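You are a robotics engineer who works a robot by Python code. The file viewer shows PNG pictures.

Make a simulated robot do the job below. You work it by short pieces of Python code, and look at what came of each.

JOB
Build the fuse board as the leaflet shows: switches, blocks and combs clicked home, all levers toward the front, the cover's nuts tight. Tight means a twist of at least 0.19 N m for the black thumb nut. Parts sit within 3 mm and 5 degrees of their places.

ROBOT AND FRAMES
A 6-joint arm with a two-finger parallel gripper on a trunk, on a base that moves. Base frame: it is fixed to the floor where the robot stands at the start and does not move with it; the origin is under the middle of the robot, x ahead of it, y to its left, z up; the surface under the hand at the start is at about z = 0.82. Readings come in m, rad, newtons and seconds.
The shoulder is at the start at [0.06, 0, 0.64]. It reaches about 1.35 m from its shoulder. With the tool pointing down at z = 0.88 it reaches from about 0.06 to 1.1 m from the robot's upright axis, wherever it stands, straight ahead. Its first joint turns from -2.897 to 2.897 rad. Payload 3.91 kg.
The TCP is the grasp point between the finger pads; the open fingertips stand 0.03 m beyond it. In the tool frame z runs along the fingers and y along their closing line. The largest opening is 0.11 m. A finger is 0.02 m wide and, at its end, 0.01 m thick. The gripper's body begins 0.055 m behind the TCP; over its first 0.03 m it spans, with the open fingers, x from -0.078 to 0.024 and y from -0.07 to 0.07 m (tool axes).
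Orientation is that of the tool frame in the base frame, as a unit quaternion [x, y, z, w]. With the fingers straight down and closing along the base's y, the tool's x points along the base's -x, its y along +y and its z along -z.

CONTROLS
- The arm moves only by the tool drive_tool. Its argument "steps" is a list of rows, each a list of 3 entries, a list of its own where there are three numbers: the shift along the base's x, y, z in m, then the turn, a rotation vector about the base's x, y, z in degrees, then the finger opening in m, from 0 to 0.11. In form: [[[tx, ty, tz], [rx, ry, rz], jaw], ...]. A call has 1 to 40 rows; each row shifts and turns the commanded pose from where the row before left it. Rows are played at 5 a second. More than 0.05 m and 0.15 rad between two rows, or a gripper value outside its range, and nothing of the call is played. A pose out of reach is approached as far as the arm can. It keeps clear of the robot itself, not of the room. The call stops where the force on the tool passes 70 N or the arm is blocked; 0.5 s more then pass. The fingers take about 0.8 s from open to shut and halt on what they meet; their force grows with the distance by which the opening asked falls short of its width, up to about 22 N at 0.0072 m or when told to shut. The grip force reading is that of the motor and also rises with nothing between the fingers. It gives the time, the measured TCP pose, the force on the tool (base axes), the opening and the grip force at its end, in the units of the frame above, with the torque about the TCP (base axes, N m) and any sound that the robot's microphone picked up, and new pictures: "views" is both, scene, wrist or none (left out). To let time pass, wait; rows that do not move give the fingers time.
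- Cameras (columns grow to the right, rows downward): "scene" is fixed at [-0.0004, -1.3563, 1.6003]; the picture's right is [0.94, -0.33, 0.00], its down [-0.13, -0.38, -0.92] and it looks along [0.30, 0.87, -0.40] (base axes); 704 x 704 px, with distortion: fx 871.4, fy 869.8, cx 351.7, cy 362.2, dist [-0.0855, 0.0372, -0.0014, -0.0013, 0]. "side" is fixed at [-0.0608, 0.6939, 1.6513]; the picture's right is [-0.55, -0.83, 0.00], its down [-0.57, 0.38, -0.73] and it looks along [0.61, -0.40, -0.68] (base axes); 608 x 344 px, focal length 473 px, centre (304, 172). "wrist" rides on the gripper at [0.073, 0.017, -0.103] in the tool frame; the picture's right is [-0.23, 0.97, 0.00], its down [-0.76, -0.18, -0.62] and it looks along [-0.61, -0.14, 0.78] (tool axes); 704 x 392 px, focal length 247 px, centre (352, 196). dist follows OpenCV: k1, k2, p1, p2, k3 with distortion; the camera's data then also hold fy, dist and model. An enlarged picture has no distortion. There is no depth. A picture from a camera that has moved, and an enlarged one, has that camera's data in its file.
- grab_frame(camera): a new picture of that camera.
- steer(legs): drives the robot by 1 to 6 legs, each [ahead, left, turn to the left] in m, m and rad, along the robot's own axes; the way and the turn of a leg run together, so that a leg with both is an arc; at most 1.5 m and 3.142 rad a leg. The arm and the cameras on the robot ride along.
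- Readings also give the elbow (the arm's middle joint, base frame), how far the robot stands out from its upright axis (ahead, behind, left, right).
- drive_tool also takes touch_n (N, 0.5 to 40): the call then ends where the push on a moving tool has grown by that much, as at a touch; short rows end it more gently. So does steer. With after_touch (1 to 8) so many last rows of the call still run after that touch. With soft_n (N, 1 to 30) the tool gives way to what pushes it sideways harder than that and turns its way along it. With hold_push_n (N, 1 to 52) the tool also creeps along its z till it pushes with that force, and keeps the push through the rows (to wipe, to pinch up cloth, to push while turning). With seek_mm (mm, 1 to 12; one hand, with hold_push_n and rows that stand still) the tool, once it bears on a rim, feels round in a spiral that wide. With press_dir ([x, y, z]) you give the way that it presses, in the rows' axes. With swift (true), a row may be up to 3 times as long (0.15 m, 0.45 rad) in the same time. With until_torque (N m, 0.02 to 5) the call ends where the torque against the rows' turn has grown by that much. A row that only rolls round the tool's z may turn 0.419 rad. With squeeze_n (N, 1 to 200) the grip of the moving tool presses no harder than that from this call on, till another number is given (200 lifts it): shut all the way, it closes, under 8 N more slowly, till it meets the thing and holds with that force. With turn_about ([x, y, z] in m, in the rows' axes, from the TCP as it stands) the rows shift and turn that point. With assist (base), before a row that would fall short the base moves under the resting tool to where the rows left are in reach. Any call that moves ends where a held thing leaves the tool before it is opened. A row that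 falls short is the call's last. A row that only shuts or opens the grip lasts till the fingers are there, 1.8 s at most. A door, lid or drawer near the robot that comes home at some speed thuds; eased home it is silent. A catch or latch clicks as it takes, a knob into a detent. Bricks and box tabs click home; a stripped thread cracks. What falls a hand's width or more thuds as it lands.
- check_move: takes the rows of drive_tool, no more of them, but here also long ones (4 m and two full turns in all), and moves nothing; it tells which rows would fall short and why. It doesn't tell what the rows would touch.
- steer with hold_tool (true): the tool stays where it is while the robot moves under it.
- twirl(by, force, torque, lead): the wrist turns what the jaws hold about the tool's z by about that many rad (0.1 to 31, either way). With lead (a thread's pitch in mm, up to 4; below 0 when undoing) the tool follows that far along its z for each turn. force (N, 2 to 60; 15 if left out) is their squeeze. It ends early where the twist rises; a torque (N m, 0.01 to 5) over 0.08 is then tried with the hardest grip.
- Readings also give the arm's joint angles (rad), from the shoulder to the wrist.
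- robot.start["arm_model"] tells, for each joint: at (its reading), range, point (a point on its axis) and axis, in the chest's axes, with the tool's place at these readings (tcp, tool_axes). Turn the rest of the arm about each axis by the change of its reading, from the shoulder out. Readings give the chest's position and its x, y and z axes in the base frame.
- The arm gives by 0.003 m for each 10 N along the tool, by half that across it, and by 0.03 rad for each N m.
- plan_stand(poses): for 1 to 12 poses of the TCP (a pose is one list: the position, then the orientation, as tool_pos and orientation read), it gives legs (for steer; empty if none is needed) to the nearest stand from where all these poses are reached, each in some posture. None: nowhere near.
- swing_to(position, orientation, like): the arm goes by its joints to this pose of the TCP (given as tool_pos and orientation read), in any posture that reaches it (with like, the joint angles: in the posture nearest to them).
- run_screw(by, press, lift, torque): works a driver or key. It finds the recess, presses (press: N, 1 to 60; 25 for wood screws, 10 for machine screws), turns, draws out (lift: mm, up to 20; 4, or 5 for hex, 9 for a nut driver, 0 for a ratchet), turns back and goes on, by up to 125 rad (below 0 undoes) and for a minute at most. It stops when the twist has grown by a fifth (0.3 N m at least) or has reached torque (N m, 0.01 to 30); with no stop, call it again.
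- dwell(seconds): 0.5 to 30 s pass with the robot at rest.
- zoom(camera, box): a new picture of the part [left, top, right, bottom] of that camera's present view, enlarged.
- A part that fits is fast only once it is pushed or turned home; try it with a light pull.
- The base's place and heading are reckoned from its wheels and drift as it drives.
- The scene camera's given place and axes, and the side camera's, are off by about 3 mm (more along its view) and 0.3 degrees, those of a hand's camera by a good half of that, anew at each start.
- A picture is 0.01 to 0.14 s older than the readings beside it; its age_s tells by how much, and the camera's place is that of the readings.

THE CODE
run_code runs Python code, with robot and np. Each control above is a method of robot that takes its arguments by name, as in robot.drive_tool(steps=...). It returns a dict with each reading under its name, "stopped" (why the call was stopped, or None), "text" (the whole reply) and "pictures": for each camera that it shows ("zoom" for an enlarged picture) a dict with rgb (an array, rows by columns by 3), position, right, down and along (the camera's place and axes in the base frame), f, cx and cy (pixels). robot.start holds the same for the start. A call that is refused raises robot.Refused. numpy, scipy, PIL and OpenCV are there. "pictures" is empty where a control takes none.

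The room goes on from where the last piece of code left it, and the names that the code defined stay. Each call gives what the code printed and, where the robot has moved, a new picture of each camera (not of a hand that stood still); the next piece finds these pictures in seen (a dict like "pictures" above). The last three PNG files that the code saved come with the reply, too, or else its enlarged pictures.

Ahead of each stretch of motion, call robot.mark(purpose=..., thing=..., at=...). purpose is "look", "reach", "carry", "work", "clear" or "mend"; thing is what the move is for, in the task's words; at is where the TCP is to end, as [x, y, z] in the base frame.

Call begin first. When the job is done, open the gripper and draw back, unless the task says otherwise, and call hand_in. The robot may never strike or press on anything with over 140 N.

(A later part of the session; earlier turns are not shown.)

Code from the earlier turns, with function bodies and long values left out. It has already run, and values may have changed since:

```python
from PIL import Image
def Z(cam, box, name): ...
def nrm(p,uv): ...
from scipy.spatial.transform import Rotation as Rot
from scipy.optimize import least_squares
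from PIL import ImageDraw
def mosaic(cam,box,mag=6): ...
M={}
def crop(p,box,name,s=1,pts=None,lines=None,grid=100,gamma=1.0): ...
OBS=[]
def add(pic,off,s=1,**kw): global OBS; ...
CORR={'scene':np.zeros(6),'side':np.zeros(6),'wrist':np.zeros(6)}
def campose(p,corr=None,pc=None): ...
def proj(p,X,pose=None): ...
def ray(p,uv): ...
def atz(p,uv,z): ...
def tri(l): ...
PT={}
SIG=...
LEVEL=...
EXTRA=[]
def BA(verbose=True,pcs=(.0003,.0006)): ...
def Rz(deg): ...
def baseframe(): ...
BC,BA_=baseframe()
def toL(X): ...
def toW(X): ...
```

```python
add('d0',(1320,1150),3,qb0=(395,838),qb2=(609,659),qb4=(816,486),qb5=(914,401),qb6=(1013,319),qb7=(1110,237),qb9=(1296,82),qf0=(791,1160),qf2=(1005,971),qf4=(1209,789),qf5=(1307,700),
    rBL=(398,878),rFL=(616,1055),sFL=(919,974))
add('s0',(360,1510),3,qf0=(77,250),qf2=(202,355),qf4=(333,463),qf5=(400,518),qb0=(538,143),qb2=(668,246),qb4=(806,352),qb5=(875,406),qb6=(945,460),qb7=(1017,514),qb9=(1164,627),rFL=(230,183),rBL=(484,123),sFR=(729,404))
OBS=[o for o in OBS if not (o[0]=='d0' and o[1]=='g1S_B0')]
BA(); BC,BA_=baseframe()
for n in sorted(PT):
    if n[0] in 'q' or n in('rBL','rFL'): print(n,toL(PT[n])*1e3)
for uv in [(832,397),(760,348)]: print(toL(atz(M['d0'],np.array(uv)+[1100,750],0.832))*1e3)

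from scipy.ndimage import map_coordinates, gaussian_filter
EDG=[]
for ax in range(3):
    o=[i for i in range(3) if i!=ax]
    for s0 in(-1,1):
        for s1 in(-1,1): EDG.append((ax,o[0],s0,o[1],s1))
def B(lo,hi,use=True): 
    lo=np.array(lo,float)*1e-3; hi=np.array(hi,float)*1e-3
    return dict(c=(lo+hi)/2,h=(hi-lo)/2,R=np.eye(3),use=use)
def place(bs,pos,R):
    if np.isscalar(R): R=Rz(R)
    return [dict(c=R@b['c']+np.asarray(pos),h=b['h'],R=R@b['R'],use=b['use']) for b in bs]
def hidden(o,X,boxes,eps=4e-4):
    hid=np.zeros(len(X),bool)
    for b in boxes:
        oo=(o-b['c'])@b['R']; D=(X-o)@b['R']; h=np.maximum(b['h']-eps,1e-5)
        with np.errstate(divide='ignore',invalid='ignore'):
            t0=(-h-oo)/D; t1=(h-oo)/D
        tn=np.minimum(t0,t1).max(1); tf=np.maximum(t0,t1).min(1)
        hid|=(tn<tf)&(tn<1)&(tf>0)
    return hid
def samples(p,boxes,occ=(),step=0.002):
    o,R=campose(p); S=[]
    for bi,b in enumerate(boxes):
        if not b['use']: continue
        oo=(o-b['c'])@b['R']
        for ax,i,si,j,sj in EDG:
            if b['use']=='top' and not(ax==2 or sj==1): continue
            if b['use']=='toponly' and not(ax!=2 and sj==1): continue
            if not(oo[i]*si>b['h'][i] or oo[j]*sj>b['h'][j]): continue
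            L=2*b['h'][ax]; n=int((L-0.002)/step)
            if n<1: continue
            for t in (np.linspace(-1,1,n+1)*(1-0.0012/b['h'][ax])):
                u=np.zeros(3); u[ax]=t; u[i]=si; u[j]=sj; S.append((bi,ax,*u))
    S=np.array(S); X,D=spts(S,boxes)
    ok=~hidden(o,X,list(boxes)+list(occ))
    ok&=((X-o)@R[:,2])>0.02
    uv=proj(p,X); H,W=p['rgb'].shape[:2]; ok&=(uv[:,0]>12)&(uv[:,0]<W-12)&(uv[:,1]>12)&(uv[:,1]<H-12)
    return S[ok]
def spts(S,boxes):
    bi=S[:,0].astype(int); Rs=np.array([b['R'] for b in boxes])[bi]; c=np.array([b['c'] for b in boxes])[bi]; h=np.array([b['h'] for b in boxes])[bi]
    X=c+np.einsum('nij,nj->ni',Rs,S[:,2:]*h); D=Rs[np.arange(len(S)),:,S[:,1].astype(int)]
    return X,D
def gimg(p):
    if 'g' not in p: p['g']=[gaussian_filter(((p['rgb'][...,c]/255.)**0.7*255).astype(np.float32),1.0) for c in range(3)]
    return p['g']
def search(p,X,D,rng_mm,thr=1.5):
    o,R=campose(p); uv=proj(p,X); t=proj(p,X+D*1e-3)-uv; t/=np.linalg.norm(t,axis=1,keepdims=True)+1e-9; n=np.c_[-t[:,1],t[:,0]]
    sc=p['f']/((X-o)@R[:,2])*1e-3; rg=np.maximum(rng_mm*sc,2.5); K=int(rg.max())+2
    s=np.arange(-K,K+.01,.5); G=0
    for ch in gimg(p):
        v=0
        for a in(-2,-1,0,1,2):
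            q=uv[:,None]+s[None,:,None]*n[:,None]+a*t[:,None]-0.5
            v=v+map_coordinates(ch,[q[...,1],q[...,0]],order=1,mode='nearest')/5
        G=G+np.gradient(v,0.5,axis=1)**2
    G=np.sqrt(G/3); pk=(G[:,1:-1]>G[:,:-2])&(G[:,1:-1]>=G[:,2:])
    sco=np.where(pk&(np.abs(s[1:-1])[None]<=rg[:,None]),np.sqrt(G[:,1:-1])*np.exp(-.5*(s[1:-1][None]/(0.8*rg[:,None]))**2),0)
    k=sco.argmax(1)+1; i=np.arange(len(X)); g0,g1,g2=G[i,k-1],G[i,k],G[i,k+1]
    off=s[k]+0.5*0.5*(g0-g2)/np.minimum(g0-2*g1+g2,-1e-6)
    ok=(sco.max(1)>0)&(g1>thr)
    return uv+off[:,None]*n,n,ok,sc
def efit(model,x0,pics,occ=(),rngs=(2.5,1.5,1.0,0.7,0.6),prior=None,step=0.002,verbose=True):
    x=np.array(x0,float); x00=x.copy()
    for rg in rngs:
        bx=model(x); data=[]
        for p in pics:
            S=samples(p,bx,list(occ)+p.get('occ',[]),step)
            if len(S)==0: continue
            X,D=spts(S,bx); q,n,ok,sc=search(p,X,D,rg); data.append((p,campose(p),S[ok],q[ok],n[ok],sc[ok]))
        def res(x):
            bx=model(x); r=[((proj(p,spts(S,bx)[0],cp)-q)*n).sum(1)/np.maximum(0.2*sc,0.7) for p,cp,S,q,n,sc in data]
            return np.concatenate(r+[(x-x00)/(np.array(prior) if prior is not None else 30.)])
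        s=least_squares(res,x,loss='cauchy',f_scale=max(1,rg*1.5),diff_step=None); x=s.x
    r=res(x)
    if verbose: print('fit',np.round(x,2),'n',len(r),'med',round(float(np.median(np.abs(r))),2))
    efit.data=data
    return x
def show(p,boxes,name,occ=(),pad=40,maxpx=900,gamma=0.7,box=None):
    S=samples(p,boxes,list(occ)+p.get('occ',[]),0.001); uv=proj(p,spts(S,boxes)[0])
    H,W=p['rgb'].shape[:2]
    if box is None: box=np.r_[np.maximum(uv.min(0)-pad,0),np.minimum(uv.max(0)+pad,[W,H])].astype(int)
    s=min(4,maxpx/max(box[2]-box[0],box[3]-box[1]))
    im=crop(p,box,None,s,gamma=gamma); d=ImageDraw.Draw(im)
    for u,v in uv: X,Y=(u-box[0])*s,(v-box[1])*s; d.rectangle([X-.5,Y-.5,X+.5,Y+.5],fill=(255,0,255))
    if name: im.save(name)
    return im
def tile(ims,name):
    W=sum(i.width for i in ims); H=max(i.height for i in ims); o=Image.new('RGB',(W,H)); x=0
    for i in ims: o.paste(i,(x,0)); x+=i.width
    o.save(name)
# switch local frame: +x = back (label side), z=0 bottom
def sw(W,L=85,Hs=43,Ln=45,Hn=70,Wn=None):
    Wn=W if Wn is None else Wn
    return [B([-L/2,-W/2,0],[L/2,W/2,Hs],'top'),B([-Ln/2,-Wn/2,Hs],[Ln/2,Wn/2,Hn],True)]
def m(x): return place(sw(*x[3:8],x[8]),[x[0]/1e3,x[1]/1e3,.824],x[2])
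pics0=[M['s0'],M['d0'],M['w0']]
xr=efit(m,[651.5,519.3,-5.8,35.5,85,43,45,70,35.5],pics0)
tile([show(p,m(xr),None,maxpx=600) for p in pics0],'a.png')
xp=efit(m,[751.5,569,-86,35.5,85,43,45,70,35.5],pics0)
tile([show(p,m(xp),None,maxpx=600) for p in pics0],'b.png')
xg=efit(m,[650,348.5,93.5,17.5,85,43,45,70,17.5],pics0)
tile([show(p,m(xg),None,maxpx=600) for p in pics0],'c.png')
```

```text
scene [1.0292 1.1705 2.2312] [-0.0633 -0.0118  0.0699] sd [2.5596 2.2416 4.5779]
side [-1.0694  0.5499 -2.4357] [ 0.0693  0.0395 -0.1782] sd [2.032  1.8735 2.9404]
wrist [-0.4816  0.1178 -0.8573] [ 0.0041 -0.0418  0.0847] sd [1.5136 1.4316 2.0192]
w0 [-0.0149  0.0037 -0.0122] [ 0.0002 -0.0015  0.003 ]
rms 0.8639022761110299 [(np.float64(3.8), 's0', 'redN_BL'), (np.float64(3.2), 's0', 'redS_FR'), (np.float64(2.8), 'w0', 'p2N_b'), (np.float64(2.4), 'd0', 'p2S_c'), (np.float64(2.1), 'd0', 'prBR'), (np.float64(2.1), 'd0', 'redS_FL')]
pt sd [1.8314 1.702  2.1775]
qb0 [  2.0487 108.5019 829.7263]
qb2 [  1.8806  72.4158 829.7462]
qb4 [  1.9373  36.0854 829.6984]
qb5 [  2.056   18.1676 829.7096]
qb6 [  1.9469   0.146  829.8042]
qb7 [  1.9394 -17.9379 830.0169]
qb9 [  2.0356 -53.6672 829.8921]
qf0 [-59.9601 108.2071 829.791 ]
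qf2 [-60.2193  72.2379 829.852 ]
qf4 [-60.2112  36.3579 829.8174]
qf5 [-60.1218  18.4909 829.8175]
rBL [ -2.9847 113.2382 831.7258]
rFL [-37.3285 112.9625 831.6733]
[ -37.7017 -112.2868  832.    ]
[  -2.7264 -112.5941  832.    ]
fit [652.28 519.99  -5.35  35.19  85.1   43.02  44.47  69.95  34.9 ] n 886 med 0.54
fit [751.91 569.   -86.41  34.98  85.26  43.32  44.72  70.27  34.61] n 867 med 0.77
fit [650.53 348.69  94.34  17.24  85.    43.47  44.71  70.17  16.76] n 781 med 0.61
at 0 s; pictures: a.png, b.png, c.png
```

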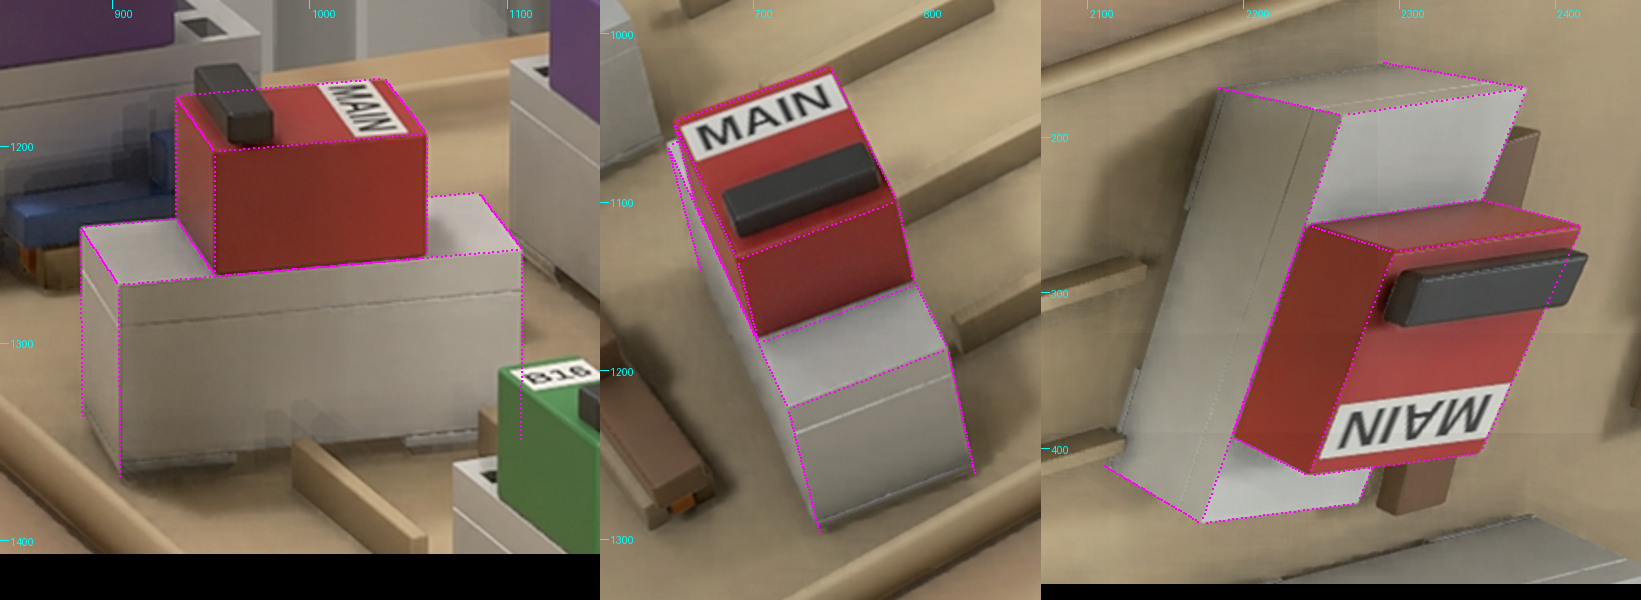

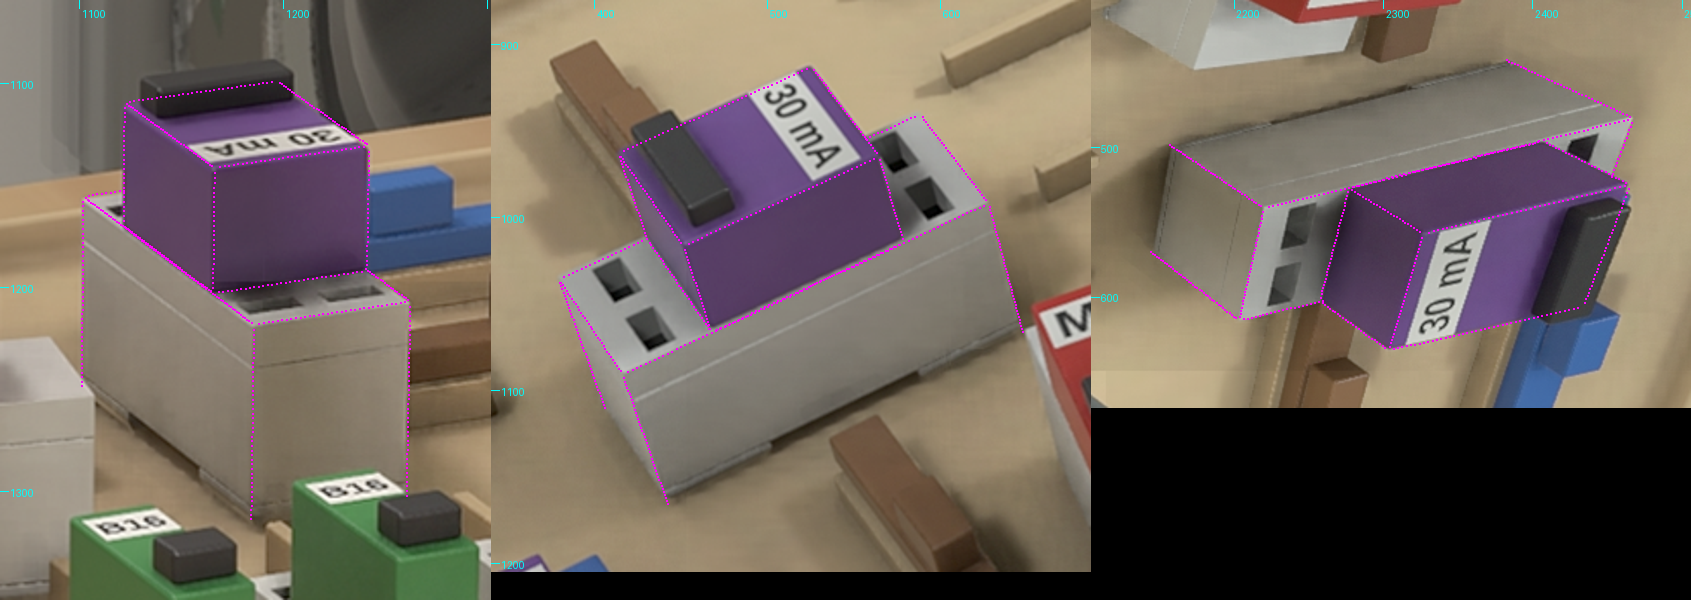

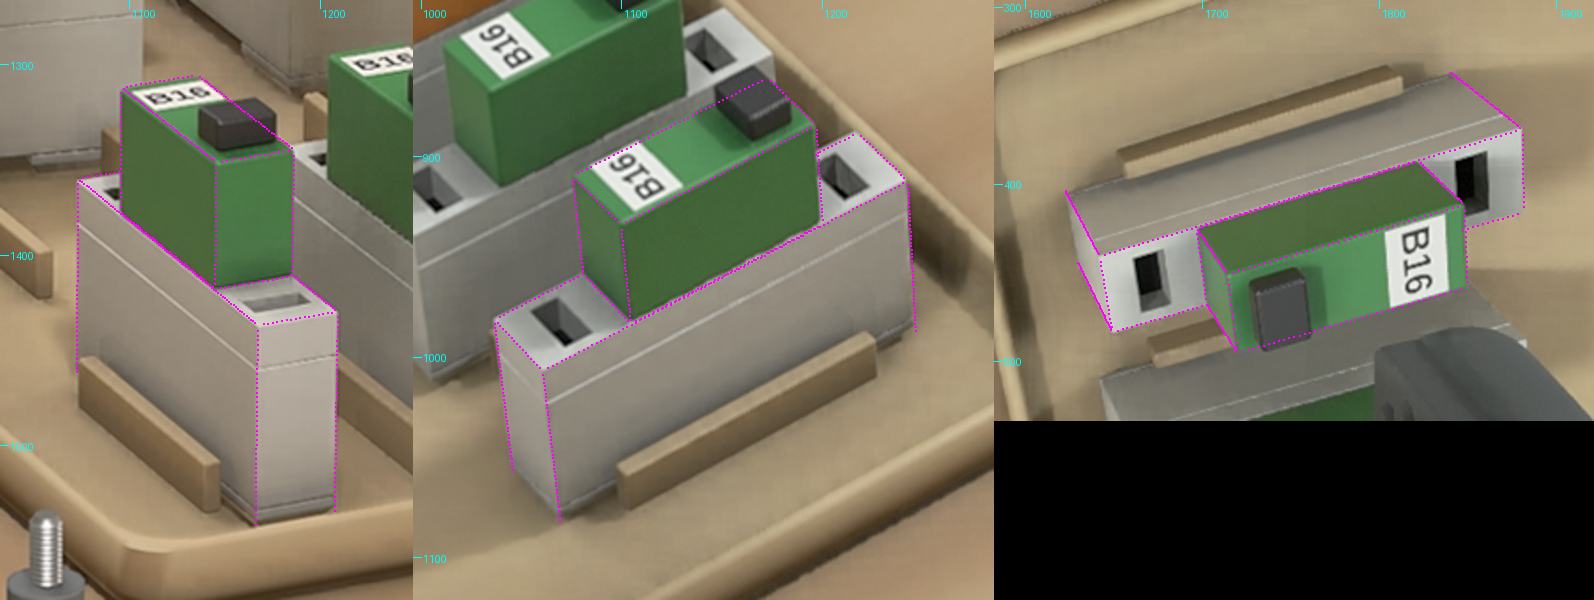

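```python
def SW(n):
    W=18*n-0.75
    return sw(W,85,43.3,44.7,70.1,W-0.35)+[B([-19.5,-W/2+2,70],[-11,W/2-2,77],False)]
ST={}
init={'red':(2,[652.3,520,-5.35]),'p2':(2,[751.9,569,-86.4])}
for i,k in enumerate(['g1','g2','or','y1','y2','g3']): init[k]=(1,[650.5+i*38.5*np.cos(.075),348.7+i*38.5*np.sin(.075),94.3])
a=atz(M['d0'],(270,450+787),.894); b=atz(M['d0'],(369,450+745),.894); c=atz(M['d0'],(180+567/2.4,880+955/2.4),.894); print(a,b,c,atz(M['d0'],(781,450+162),.894))
cc=(a+c)/2; init['p1']=(2,[cc[0]*1e3,cc[1]*1e3,np.degrees(np.arctan2(*(b-c)[[1,0]]))])
e=atz(M['d0'],(781,450+162),.894); g=atz(M['d0'],(1076,450+457),.894)
for i,k in enumerate(['g1','g2','or','y1','y2','g3']): init[k]=(1,[650.5+i*(e-g)[0]/5*1e3,348.7+i*(e-g)[1]/5*1e3,94.3])
def swb(k,x=None):
    x=ST[k] if x is None else x
    return place(SW(init[k][0]),[x[0]/1e3,x[1]/1e3,.824],x[2])
for k in init: ST[k]=np.array(init[k][1],float)
for it in range(2):
  for k in init:
    occ=sum([swb(j) for j in init if j!=k],[])
    ST[k]=efit(lambda x:swb(k,x),ST[k],pics0,occ,verbose=it==1)
allsw=sum([swb(j) for j in init],[])
show(M['d0'],allsw,'a.png',maxpx=1300)
def blk(L=70,W=18,H=22,Lb=64,Wb=8,Hb=27.5): return [B([-L/2,-W/2,0],[L/2,W/2,H],True),B([-Lb/2,-Wb/2,H],[Lb/2,Wb/2,Hb],'top')]
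def m2(x): return place(blk(*x[6:]),[x[0]/1e3,x[1]/1e3,.824],x[2])+place(blk(*x[6:]),[x[3]/1e3,x[4]/1e3,.824],x[5])
xb=efit(m2,[375.7,-245,-21.4,354,-157,-59.3,70,18,22,64,8,27.5],pics0[:2])
tile([show(p,m2(xb),None,maxpx=800) for p in pics0[:2]],'b.png')
for nm,pp in dict(b2=[(94,238),(160,207),(303,545),(372,517)],br1=[(855,595),(921,562),(1110,935),(1180,905)]).items():
    print(nm,[atz(M['d0'],np.array(u)/2.4+[180,880],.839) for u in pp])
print(tri([(M['d0'],np.array([160,207])/2.4+[180,880]),(M['w0'],(1400+975,699))]), tri([(M['d0'],np.array([529,41])/2.4+[180,880]),(M['w0'],(1400+825,734))]), tri([(M['d0'],np.array([529,757])/2.4+[180,880]),(M['w0'],(1400+1087,392))]))
```

```text
[0.6668 0.6776 0.894 ] [0.6666 0.6433 0.894 ] [0.6224 0.6419 0.894 ] [0.888  0.3895 0.894 ]
fit [652.21 519.9   -5.44] n 882 med 0.67
fit [751.96 569.01 -86.44] n 845 med 0.78
fit [650.6  348.71  94.32] n 764 med 0.63
fit [696.62 352.39  94.05] n 671 med 0.66
fit [742.58 356.1   93.96] n 664 med 0.68
fit [788.43 359.77  93.89] n 705 med 0.71
fit [834.41 363.51  93.97] n 689 med 0.82
fit [880.53 367.25  94.4 ] n 556 med 0.73
fit [643.04 659.87   3.46] n 741 med 0.88
fit [ 375.87 -244.92  -22.05  354.06 -157.16  -59.39   70.03   17.7    21.6    63.72    7.59   27.59] n 841 med 0.45
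b2 [array([0.8618, 0.6528, 0.839 ]), array([0.863 , 0.6415, 0.839 ]), array([0.7752, 0.6453, 0.839 ]), array([0.7751, 0.6342, 0.839 ])]
br1 [array([0.717 , 0.5758, 0.839 ]), array([0.7179, 0.5645, 0.839 ]), array([0.6308, 0.5684, 0.839 ]), array([0.6304, 0.5573, 0.839 ])]
[0.8618 0.6414 0.8388] [0.8672 0.5766 0.8391] [0.7115 0.6299 0.84  ]
at 0 s; pictures: a.png, b.png
```

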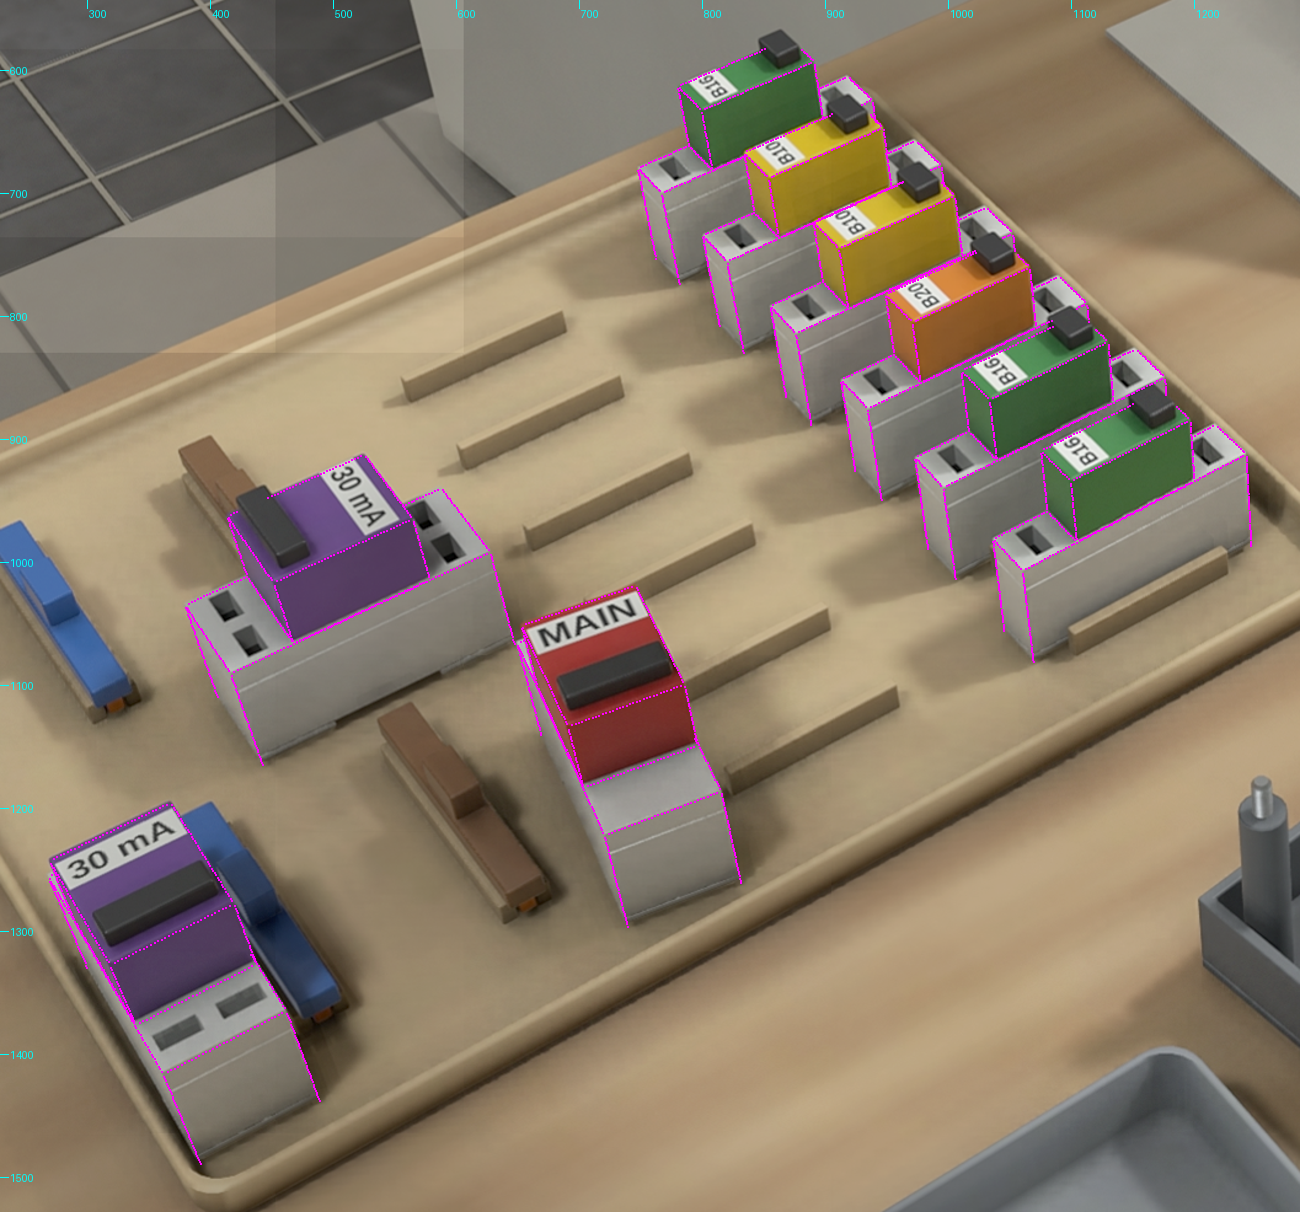

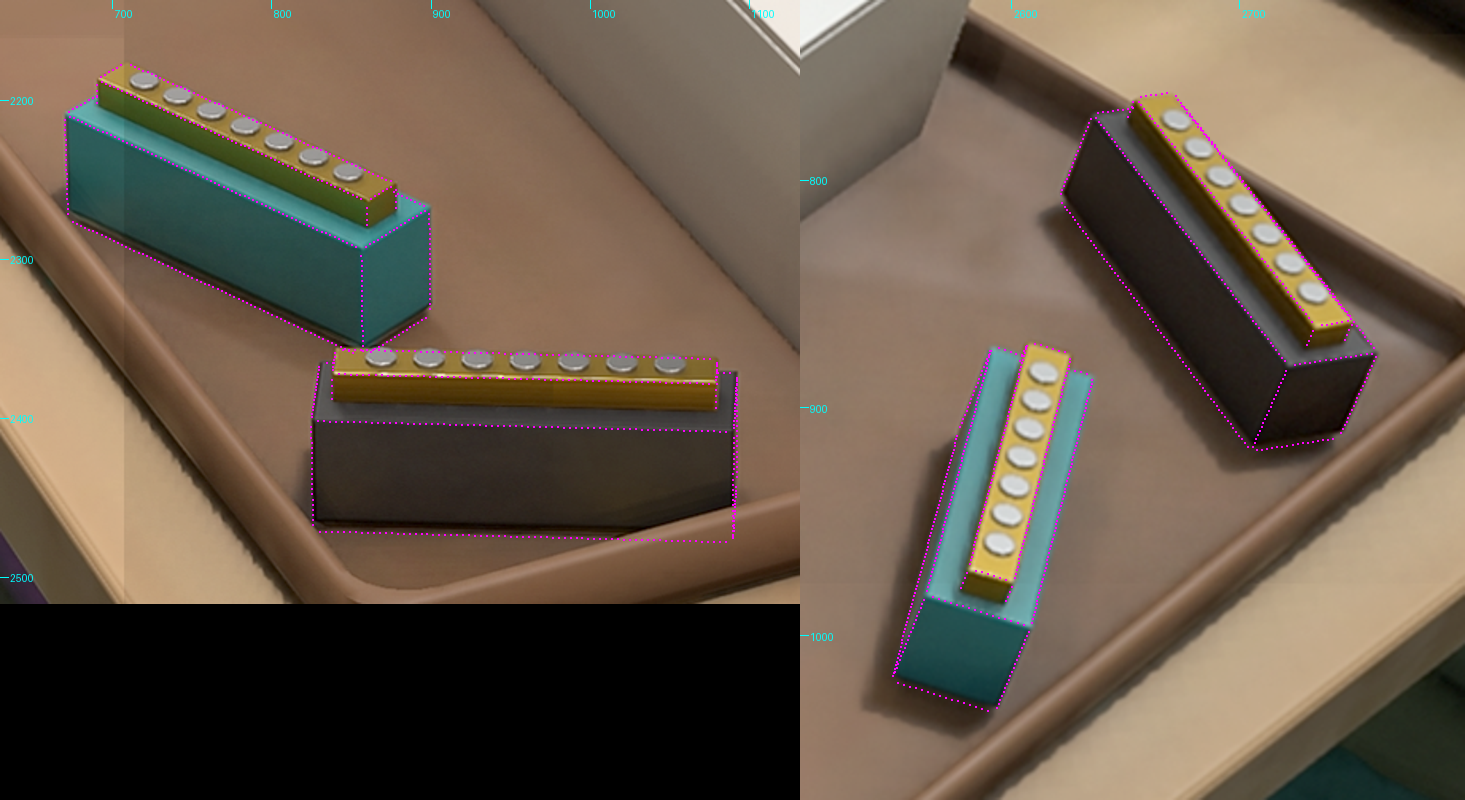

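```python
R0=np.diag([-1.,1,-1])
LAST=robot.start; JAW=0.11; LOG=[]
def pos(r=None): return np.array((r or LAST)['tool_pos'],float)
def rot(r=None): return Rot.from_quat((r or LAST)['orientation']).as_matrix()
def yaw(r=None):
    R=rot(r)@R0; return np.degrees(np.arctan2(R[1,0]-R[0,1],R[0,0]+R[1,1]))
def tilt(r=None):
    z=rot(r)[:,2]; return np.degrees([z[1],-z[0]])
def rep(r):
    global LAST
    LAST=r; LOG.append({k:v for k,v in r.items() if k!='pictures'})
    extra=[l for l in r['text'].split('\n') if not l.startswith(('clock','tool_pos','orientation','force:','moment','grip_width','finger_force','joint angles','elbow','robot x','stands out','chest'))]
    print('t=%.1f'%r['clock'],'pos',pos()*1e3,'yaw %.2f'%yaw(),'tilt',np.round(tilt(),2),'F',r['force'],'M',r['moment'],'w',r['grip_width'],'ff',r['finger_force'],'stop',r['stopped'],extra)
    return r
def drive(rows,**kw):
    global JAW
    rows=[[[float(v) for v in a],[float(v) for v in b],float(j)] for a,b,j in rows]
    JAW=rows[-1][2]
    return rep(robot.drive_tool(steps=rows,**kw))
def smooth(t): t=np.clip(t,0,1); return t*t*(3-2*t)
def plan(way,y1=None,jaw=None,rad=0.05,yspan=(0,1),jspan=(0,0.7),vmax=0.046,acc=0.016,tl=(0,0),p0=None,R_0=None,y0=None,hold=0):
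    p0=pos() if p0 is None else np.array(p0); Ra=rot() if R_0 is None else R_0
    y0=yaw() if y0 is None else y0
    if y1 is None: y1=y0
    if y0<-140 and y1>40: y0+=360
    P_=[p0]+[np.array(w,float) for w in way]; pts=[P_[0]]
    for i in range(1,len(P_)-1):
        a,b,c=P_[i-1],P_[i],P_[i+1]; la,lc=np.linalg.norm(a-b),np.linalg.norm(c-b)
        r=rad[i-1] if hasattr(rad,'__len__') else rad
        ra=min(r,la*(0.5 if i>1 else 0.9)); rc=min(r,lc*(0.5 if i<len(P_)-2 else 0.9))
        A=b+(a-b)/la*ra; C=b+(c-b)/lc*rc
        for t in np.linspace(0,1,20): pts.append((1-t)**2*A+2*t*(1-t)*b+t*t*C)
    pts.append(P_[-1]); pts=np.array(pts)
    s=np.r_[0,np.cumsum(np.linalg.norm(np.diff(pts,axis=0),axis=1)+1e-9)]; L=s[-1]
    u=np.linspace(0,1,600); X=np.c_[[np.interp(u*L,s,pts[:,k]) for k in range(3)]].T
    f=(u-yspan[0])/(yspan[1]-yspan[0]); f=0.5*np.clip(f,0,1)+0.5*smooth(f); Y=y0+(y1-y0)*f
    ds=np.maximum(np.linalg.norm(np.diff(X,axis=0),axis=1),np.abs(np.radians(np.diff(Y)))*vmax/0.14); ds=np.maximum(ds,1e-9)
    S=np.r_[0,np.cumsum(ds)]; v=np.minimum(vmax,np.sqrt(2*acc*np.minimum(S,S[-1]-S)+1e-9)); T=np.r_[0,np.cumsum(ds/((v[1:]+v[:-1])/2))]
    n=max(1,int(np.ceil(T[-1]))); U=np.interp(np.linspace(0,T[-1],n+1),T,u)
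    E0=Rot.from_matrix(Ra@(Rz(y0)@R0).T).as_rotvec(); E1=np.radians([tl[0],tl[1],0])
    rows=[]; pp=p0; Rp=Ra; j1=JAW if jaw is None else jaw; jp=JAW
    for uu in U[1:]:
        p=np.array([np.interp(uu,u,X[:,k]) for k in range(3)]); ff=np.interp(uu,u,f)
        R=Rot.from_rotvec(E0*(1-ff)+E1*ff).as_matrix()@Rz(np.interp(uu,u,Y))@R0
        j=JAW+(j1-JAW)*np.clip((uu-jspan[0])/(jspan[1]-jspan[0]),0,1)
        if abs(j-jp)<0.004 and j!=j1 or (j!=j1 and abs(j-j1)<0.004): j=jp
        rows.append([p-pp,Rot.from_matrix(R@Rp.T).as_rotvec(degrees=True),j]); pp=p; Rp=R; jp=j
    rows+=[[np.zeros(3),np.zeros(3),j1]]*hold
    return rows
def go(way,y1=None,jaw=None,kw={},**k):
    rows=plan(way,y1,jaw,**k); print(len(rows),'rows')
    return drive(rows,**kw)
def chk(rows): print(robot.check_move(steps=[[[float(v) for v in a],[float(v) for v in b],float(j)] for a,b,j in rows])['text'])
print(robot.plan_stand(poses=[list(p)+list(Rot.from_matrix(Rz(y)@R0).as_quat()) for p,y in [((.819,.644,.87),94),((.819,.644,.97),94),((.819,.644,.97),-86),((.88,.367,.97),4),((.376,-.245,.86),-22),((.7,-.2,.86),0)]])['text'])
T=np.array([.3759,-.2449,.905])
robot.mark(purpose='reach',thing='black block',at=[.3759,-.2449,.862])
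go([T+[0,0,.09],T],-22.05,0.04,rad=0.09,yspan=(0,.85))
print(LAST['text'])
M['w1']=mosaic('wrist',[0,0,704,260],mag=4)
Image.fromarray(M['w1']['rgb'][:,:1500]).save('a.png'); Image.fromarray(M['w1']['rgb'][:,1316:]).save('b.png')
```

```text
legs: [[0.0, 0.3, 0.0]]
16 rows
t=4.7 pos [ 376.  -246.1  906.7] yaw -21.68 tilt [ 0.09 -0.13] F [0.5, -1.0, 0.5] M [-0.03, 0.03, 0.04] w 0.045 ff 0.0 stop None ["joints allow a turn about the tool's z of: [3.142, -2.618]"]
clock: 4.7
tool_pos: [0.376, -0.2461, 0.9067]
orientation: [0.188, 0.982, 0.001, 0.001]
force: [0.5, -1.0, 0.5]
moment: [-0.03, 0.03, 0.04]
grip_width: 0.045
finger_force: 0.0
joint angles: [0.665, -0.316, 0.0, 2.164, 0.003, 1.293, -0.286]
elbow: [-0.0486, 0.0869, 1.2188]
joints allow a turn about the tool's z of: [3.142, -2.618]
robot x, y, heading: [0.001, 0.0007, 0.004]
stands out: [0.501, 0.305, 0.305, 0.323]
chest position: [0.06, 0.0001, 0.6405]
chest axes: [[1.0, 0.0, -0.0013], [0.0, 1.0, 0.0003], [0.0013, -0.0003, 1.0]]
at 5 s; pictures: scene, wrist, side, a.png, b.png
```

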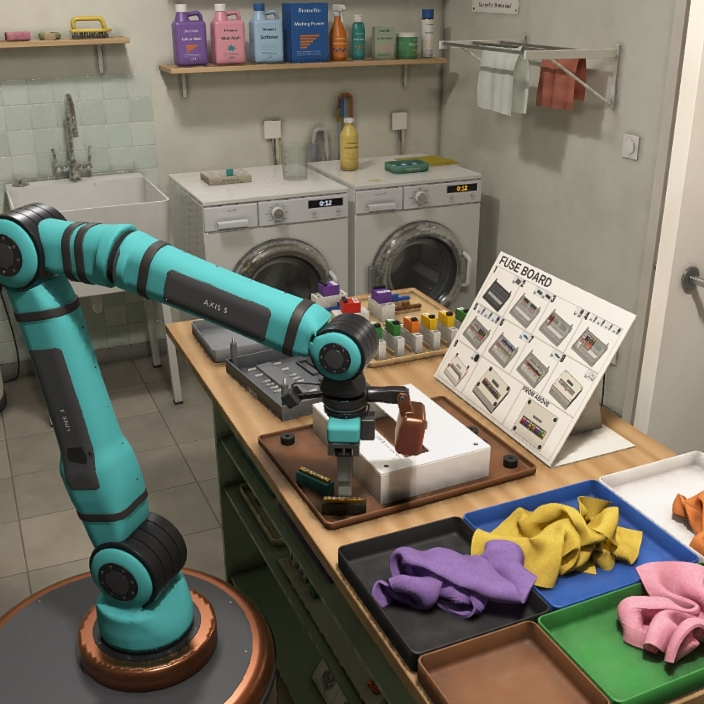

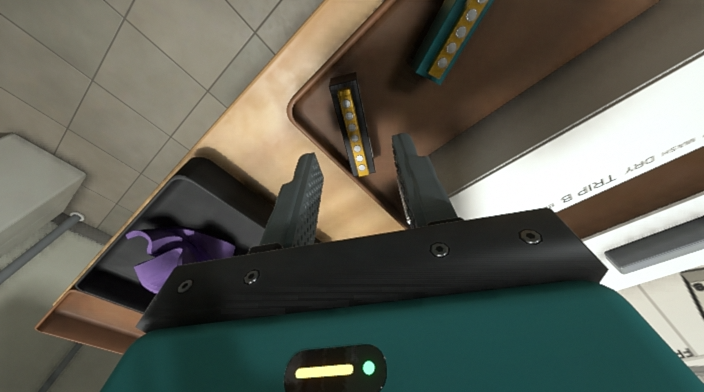

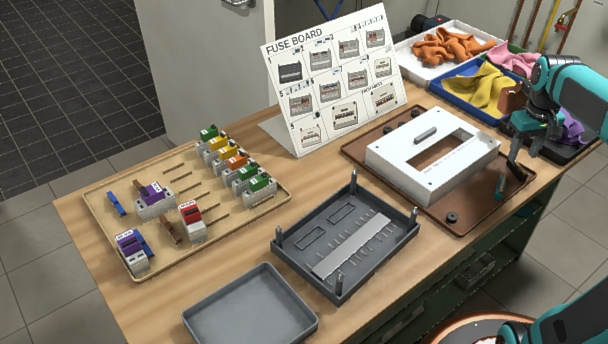

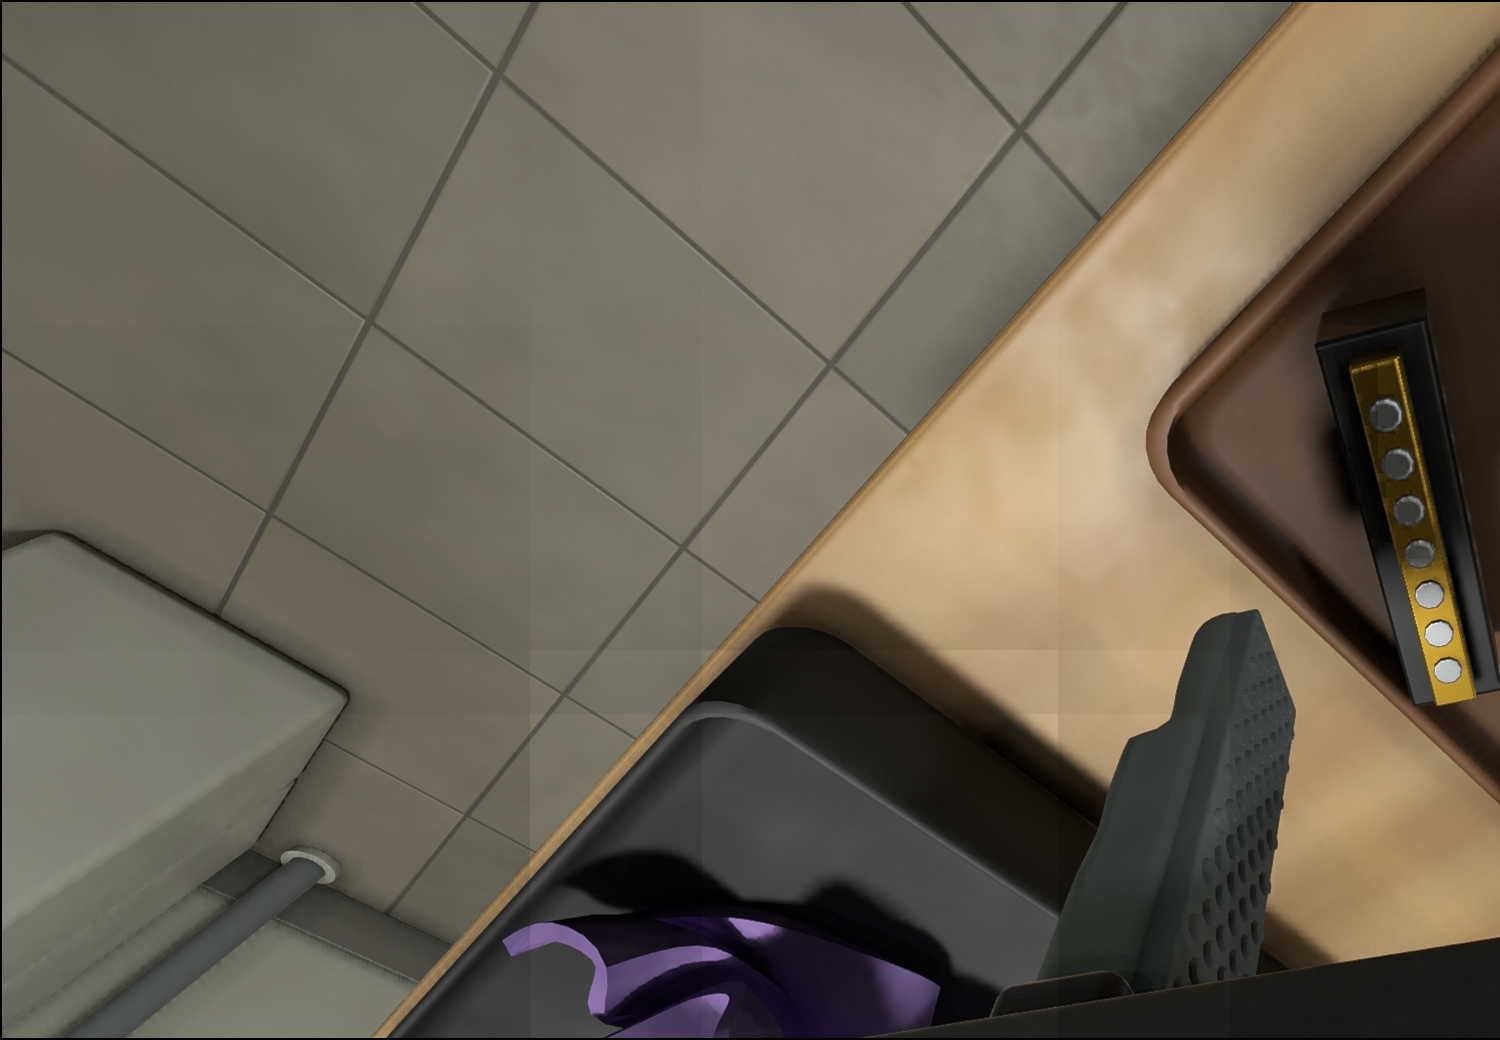

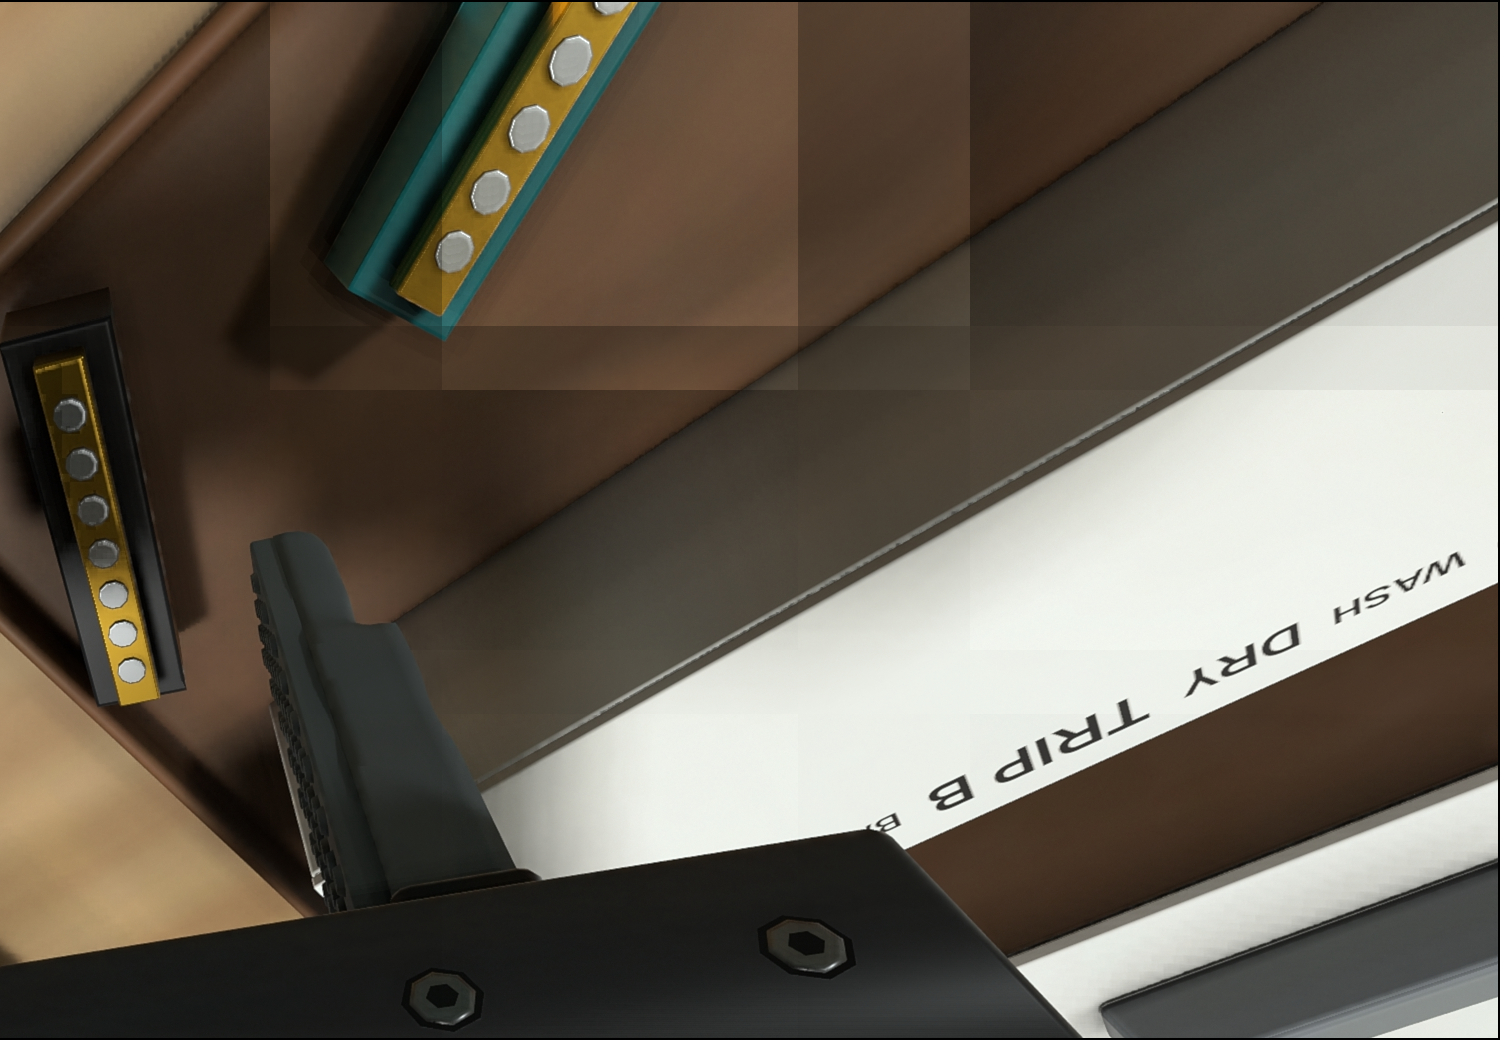

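```python
import inspect
src=inspect.getsource(plan) if False else None
def plan(way,y1=None,jaw=None,rad=0.05,yspan=(0,1),jspan=(0,0.7),vmax=0.046,acc=0.016,tl=(0,0),p0=None,R_0=None,y0=None,hold=0):
    p0=pos() if p0 is None else np.array(p0); Ra=rot() if R_0 is None else R_0
    y0=yaw() if y0 is None else y0
    if y1 is None: y1=y0
    if y0<-140 and y1>40: y0+=360
    P_=[p0]+[np.array(w,float) for w in way]; pts=[P_[0]]
    for i in range(1,len(P_)-1):
        a,b,c=P_[i-1],P_[i],P_[i+1]; la,lc=np.linalg.norm(a-b),np.linalg.norm(c-b)
        r=rad[i-1] if hasattr(rad,'__len__') else rad
        ra=min(r,la*(0.5 if i>1 else 0.9)); rc=min(r,lc*(0.5 if i<len(P_)-2 else 0.9))
        A=b+(a-b)/la*ra; C=b+(c-b)/lc*rc
        for t in np.linspace(0,1,20): pts.append((1-t)**2*A+2*t*(1-t)*b+t*t*C)
    pts.append(P_[-1]); pts=np.array(pts)
    s=np.r_[0,np.cumsum(np.linalg.norm(np.diff(pts,axis=0),axis=1)+1e-9)]; L=s[-1]
    u=np.linspace(0,1,600); X=np.c_[[np.interp(u*L,s,pts[:,k]) for k in range(3)]].T
    f=(u-yspan[0])/(yspan[1]-yspan[0]); f=0.5*np.clip(f,0,1)+0.5*smooth(f); Y=y0+(y1-y0)*f
    ds=np.maximum(np.linalg.norm(np.diff(X,axis=0),axis=1),np.abs(np.radians(np.diff(Y)))*vmax/0.14); ds=np.maximum(ds,1e-9)
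    S=np.r_[0,np.cumsum(ds)]; v=np.minimum(vmax,np.sqrt(2*acc*np.maximum(np.minimum(S,S[-1]-S),0)+1e-9)); T=np.r_[0,np.cumsum(ds/((v[1:]+v[:-1])/2))]
    n=max(1,int(np.ceil(T[-1]))); U=np.interp(np.linspace(0,T[-1],n+1),T,u)
    E0=Rot.from_matrix(Ra@(Rz(y0)@R0).T).as_rotvec(); E1=np.radians([tl[0],tl[1],0])
    rows=[]; pp=p0; Rp=Ra; j1=JAW if jaw is None else jaw; jp=JAW
    for uu in U[1:]:
        p=np.array([np.interp(uu,u,X[:,k]) for k in range(3)]); ff=np.interp(uu,u,f)
        R=Rot.from_rotvec(E0*(1-ff)+E1*ff).as_matrix()@Rz(np.interp(uu,u,Y))@R0
        a=np.clip((uu-jspan[0])/(jspan[1]-jspan[0]),0,1); j=JAW+(j1-JAW)*a
        if a>=0.9999 or (a>0 and abs(j-j1)<0.004): j=j1
        elif abs(j-jp)<0.004: j=jp
        rows.append([p-pp,Rot.from_matrix(R@Rp.T).as_rotvec(degrees=True),j]); pp=p; Rp=R; jp=j
    rows+=[[np.zeros(3),np.zeros(3),j1]]*hold
    return rows
def tag(k,r=None):
    M[k]['tp']=pos(r); M[k]['tR']=rot(r); M[k]['w']=(r or LAST)['grip_width']
for k in['s0','d0','w0']: tag(k,robot.start)
M['s1']=mosaic('scene',[290,410,407,527]); M['d1']=mosaic('side',[470,120,571,205])
for k in['s1','d1','w1']: tag(k)
def fing(p,use=True):
    w=p['w']*500
    return place([B([-10,w,5],[10,w+10,30],use),B([-10,-w-10,5],[10,-w,30],use),B([-10,w,-50],[10,w+14,5],False),B([-10,-w-14,-50],[10,-w,5],False),B([-24,-70,-90],[24,70,-55],False)],p['tp'],p['tR'])
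for k in ['w0','w1']:
    p=M[k]; print(k,(p['position']-p['tp'])@p['tR']*1e3,(np.stack([p['right'],p['down'],p['along']])@p['tR']).ravel())
tile([show(M[k],fing(M[k]),None,maxpx=800,gamma=.5) for k in ['w0','w1']],'a.png')
tile([show(M[k],fing(M[k]),None,maxpx=700,gamma=.5) for k in ['s0','d0']],'b.png')
tile([show(M[k],fing(M[k]),None,maxpx=700,gamma=.5) for k in ['s1','d1']],'c.png')
print([proj(M['w1'],PT[k]) for k in['k0','k6','t6']])
```

```text
w0 [  72.3369   16.0511 -102.188 ] [-0.224   0.9747 -0.001  -0.7614 -0.1756 -0.6241 -0.6083 -0.139   0.7815]
w1 [  72.0377   15.6643 -103.3782] [-0.2283  0.9736  0.0003 -0.7634 -0.1788 -0.6208 -0.6043 -0.142   0.7839]
[array([1451.7699,  663.2059]), array([1387.0435,  406.5092]), array([1774.5225,  241.4928])]
at 5 s; pictures: a.png, b.png, c.png
```

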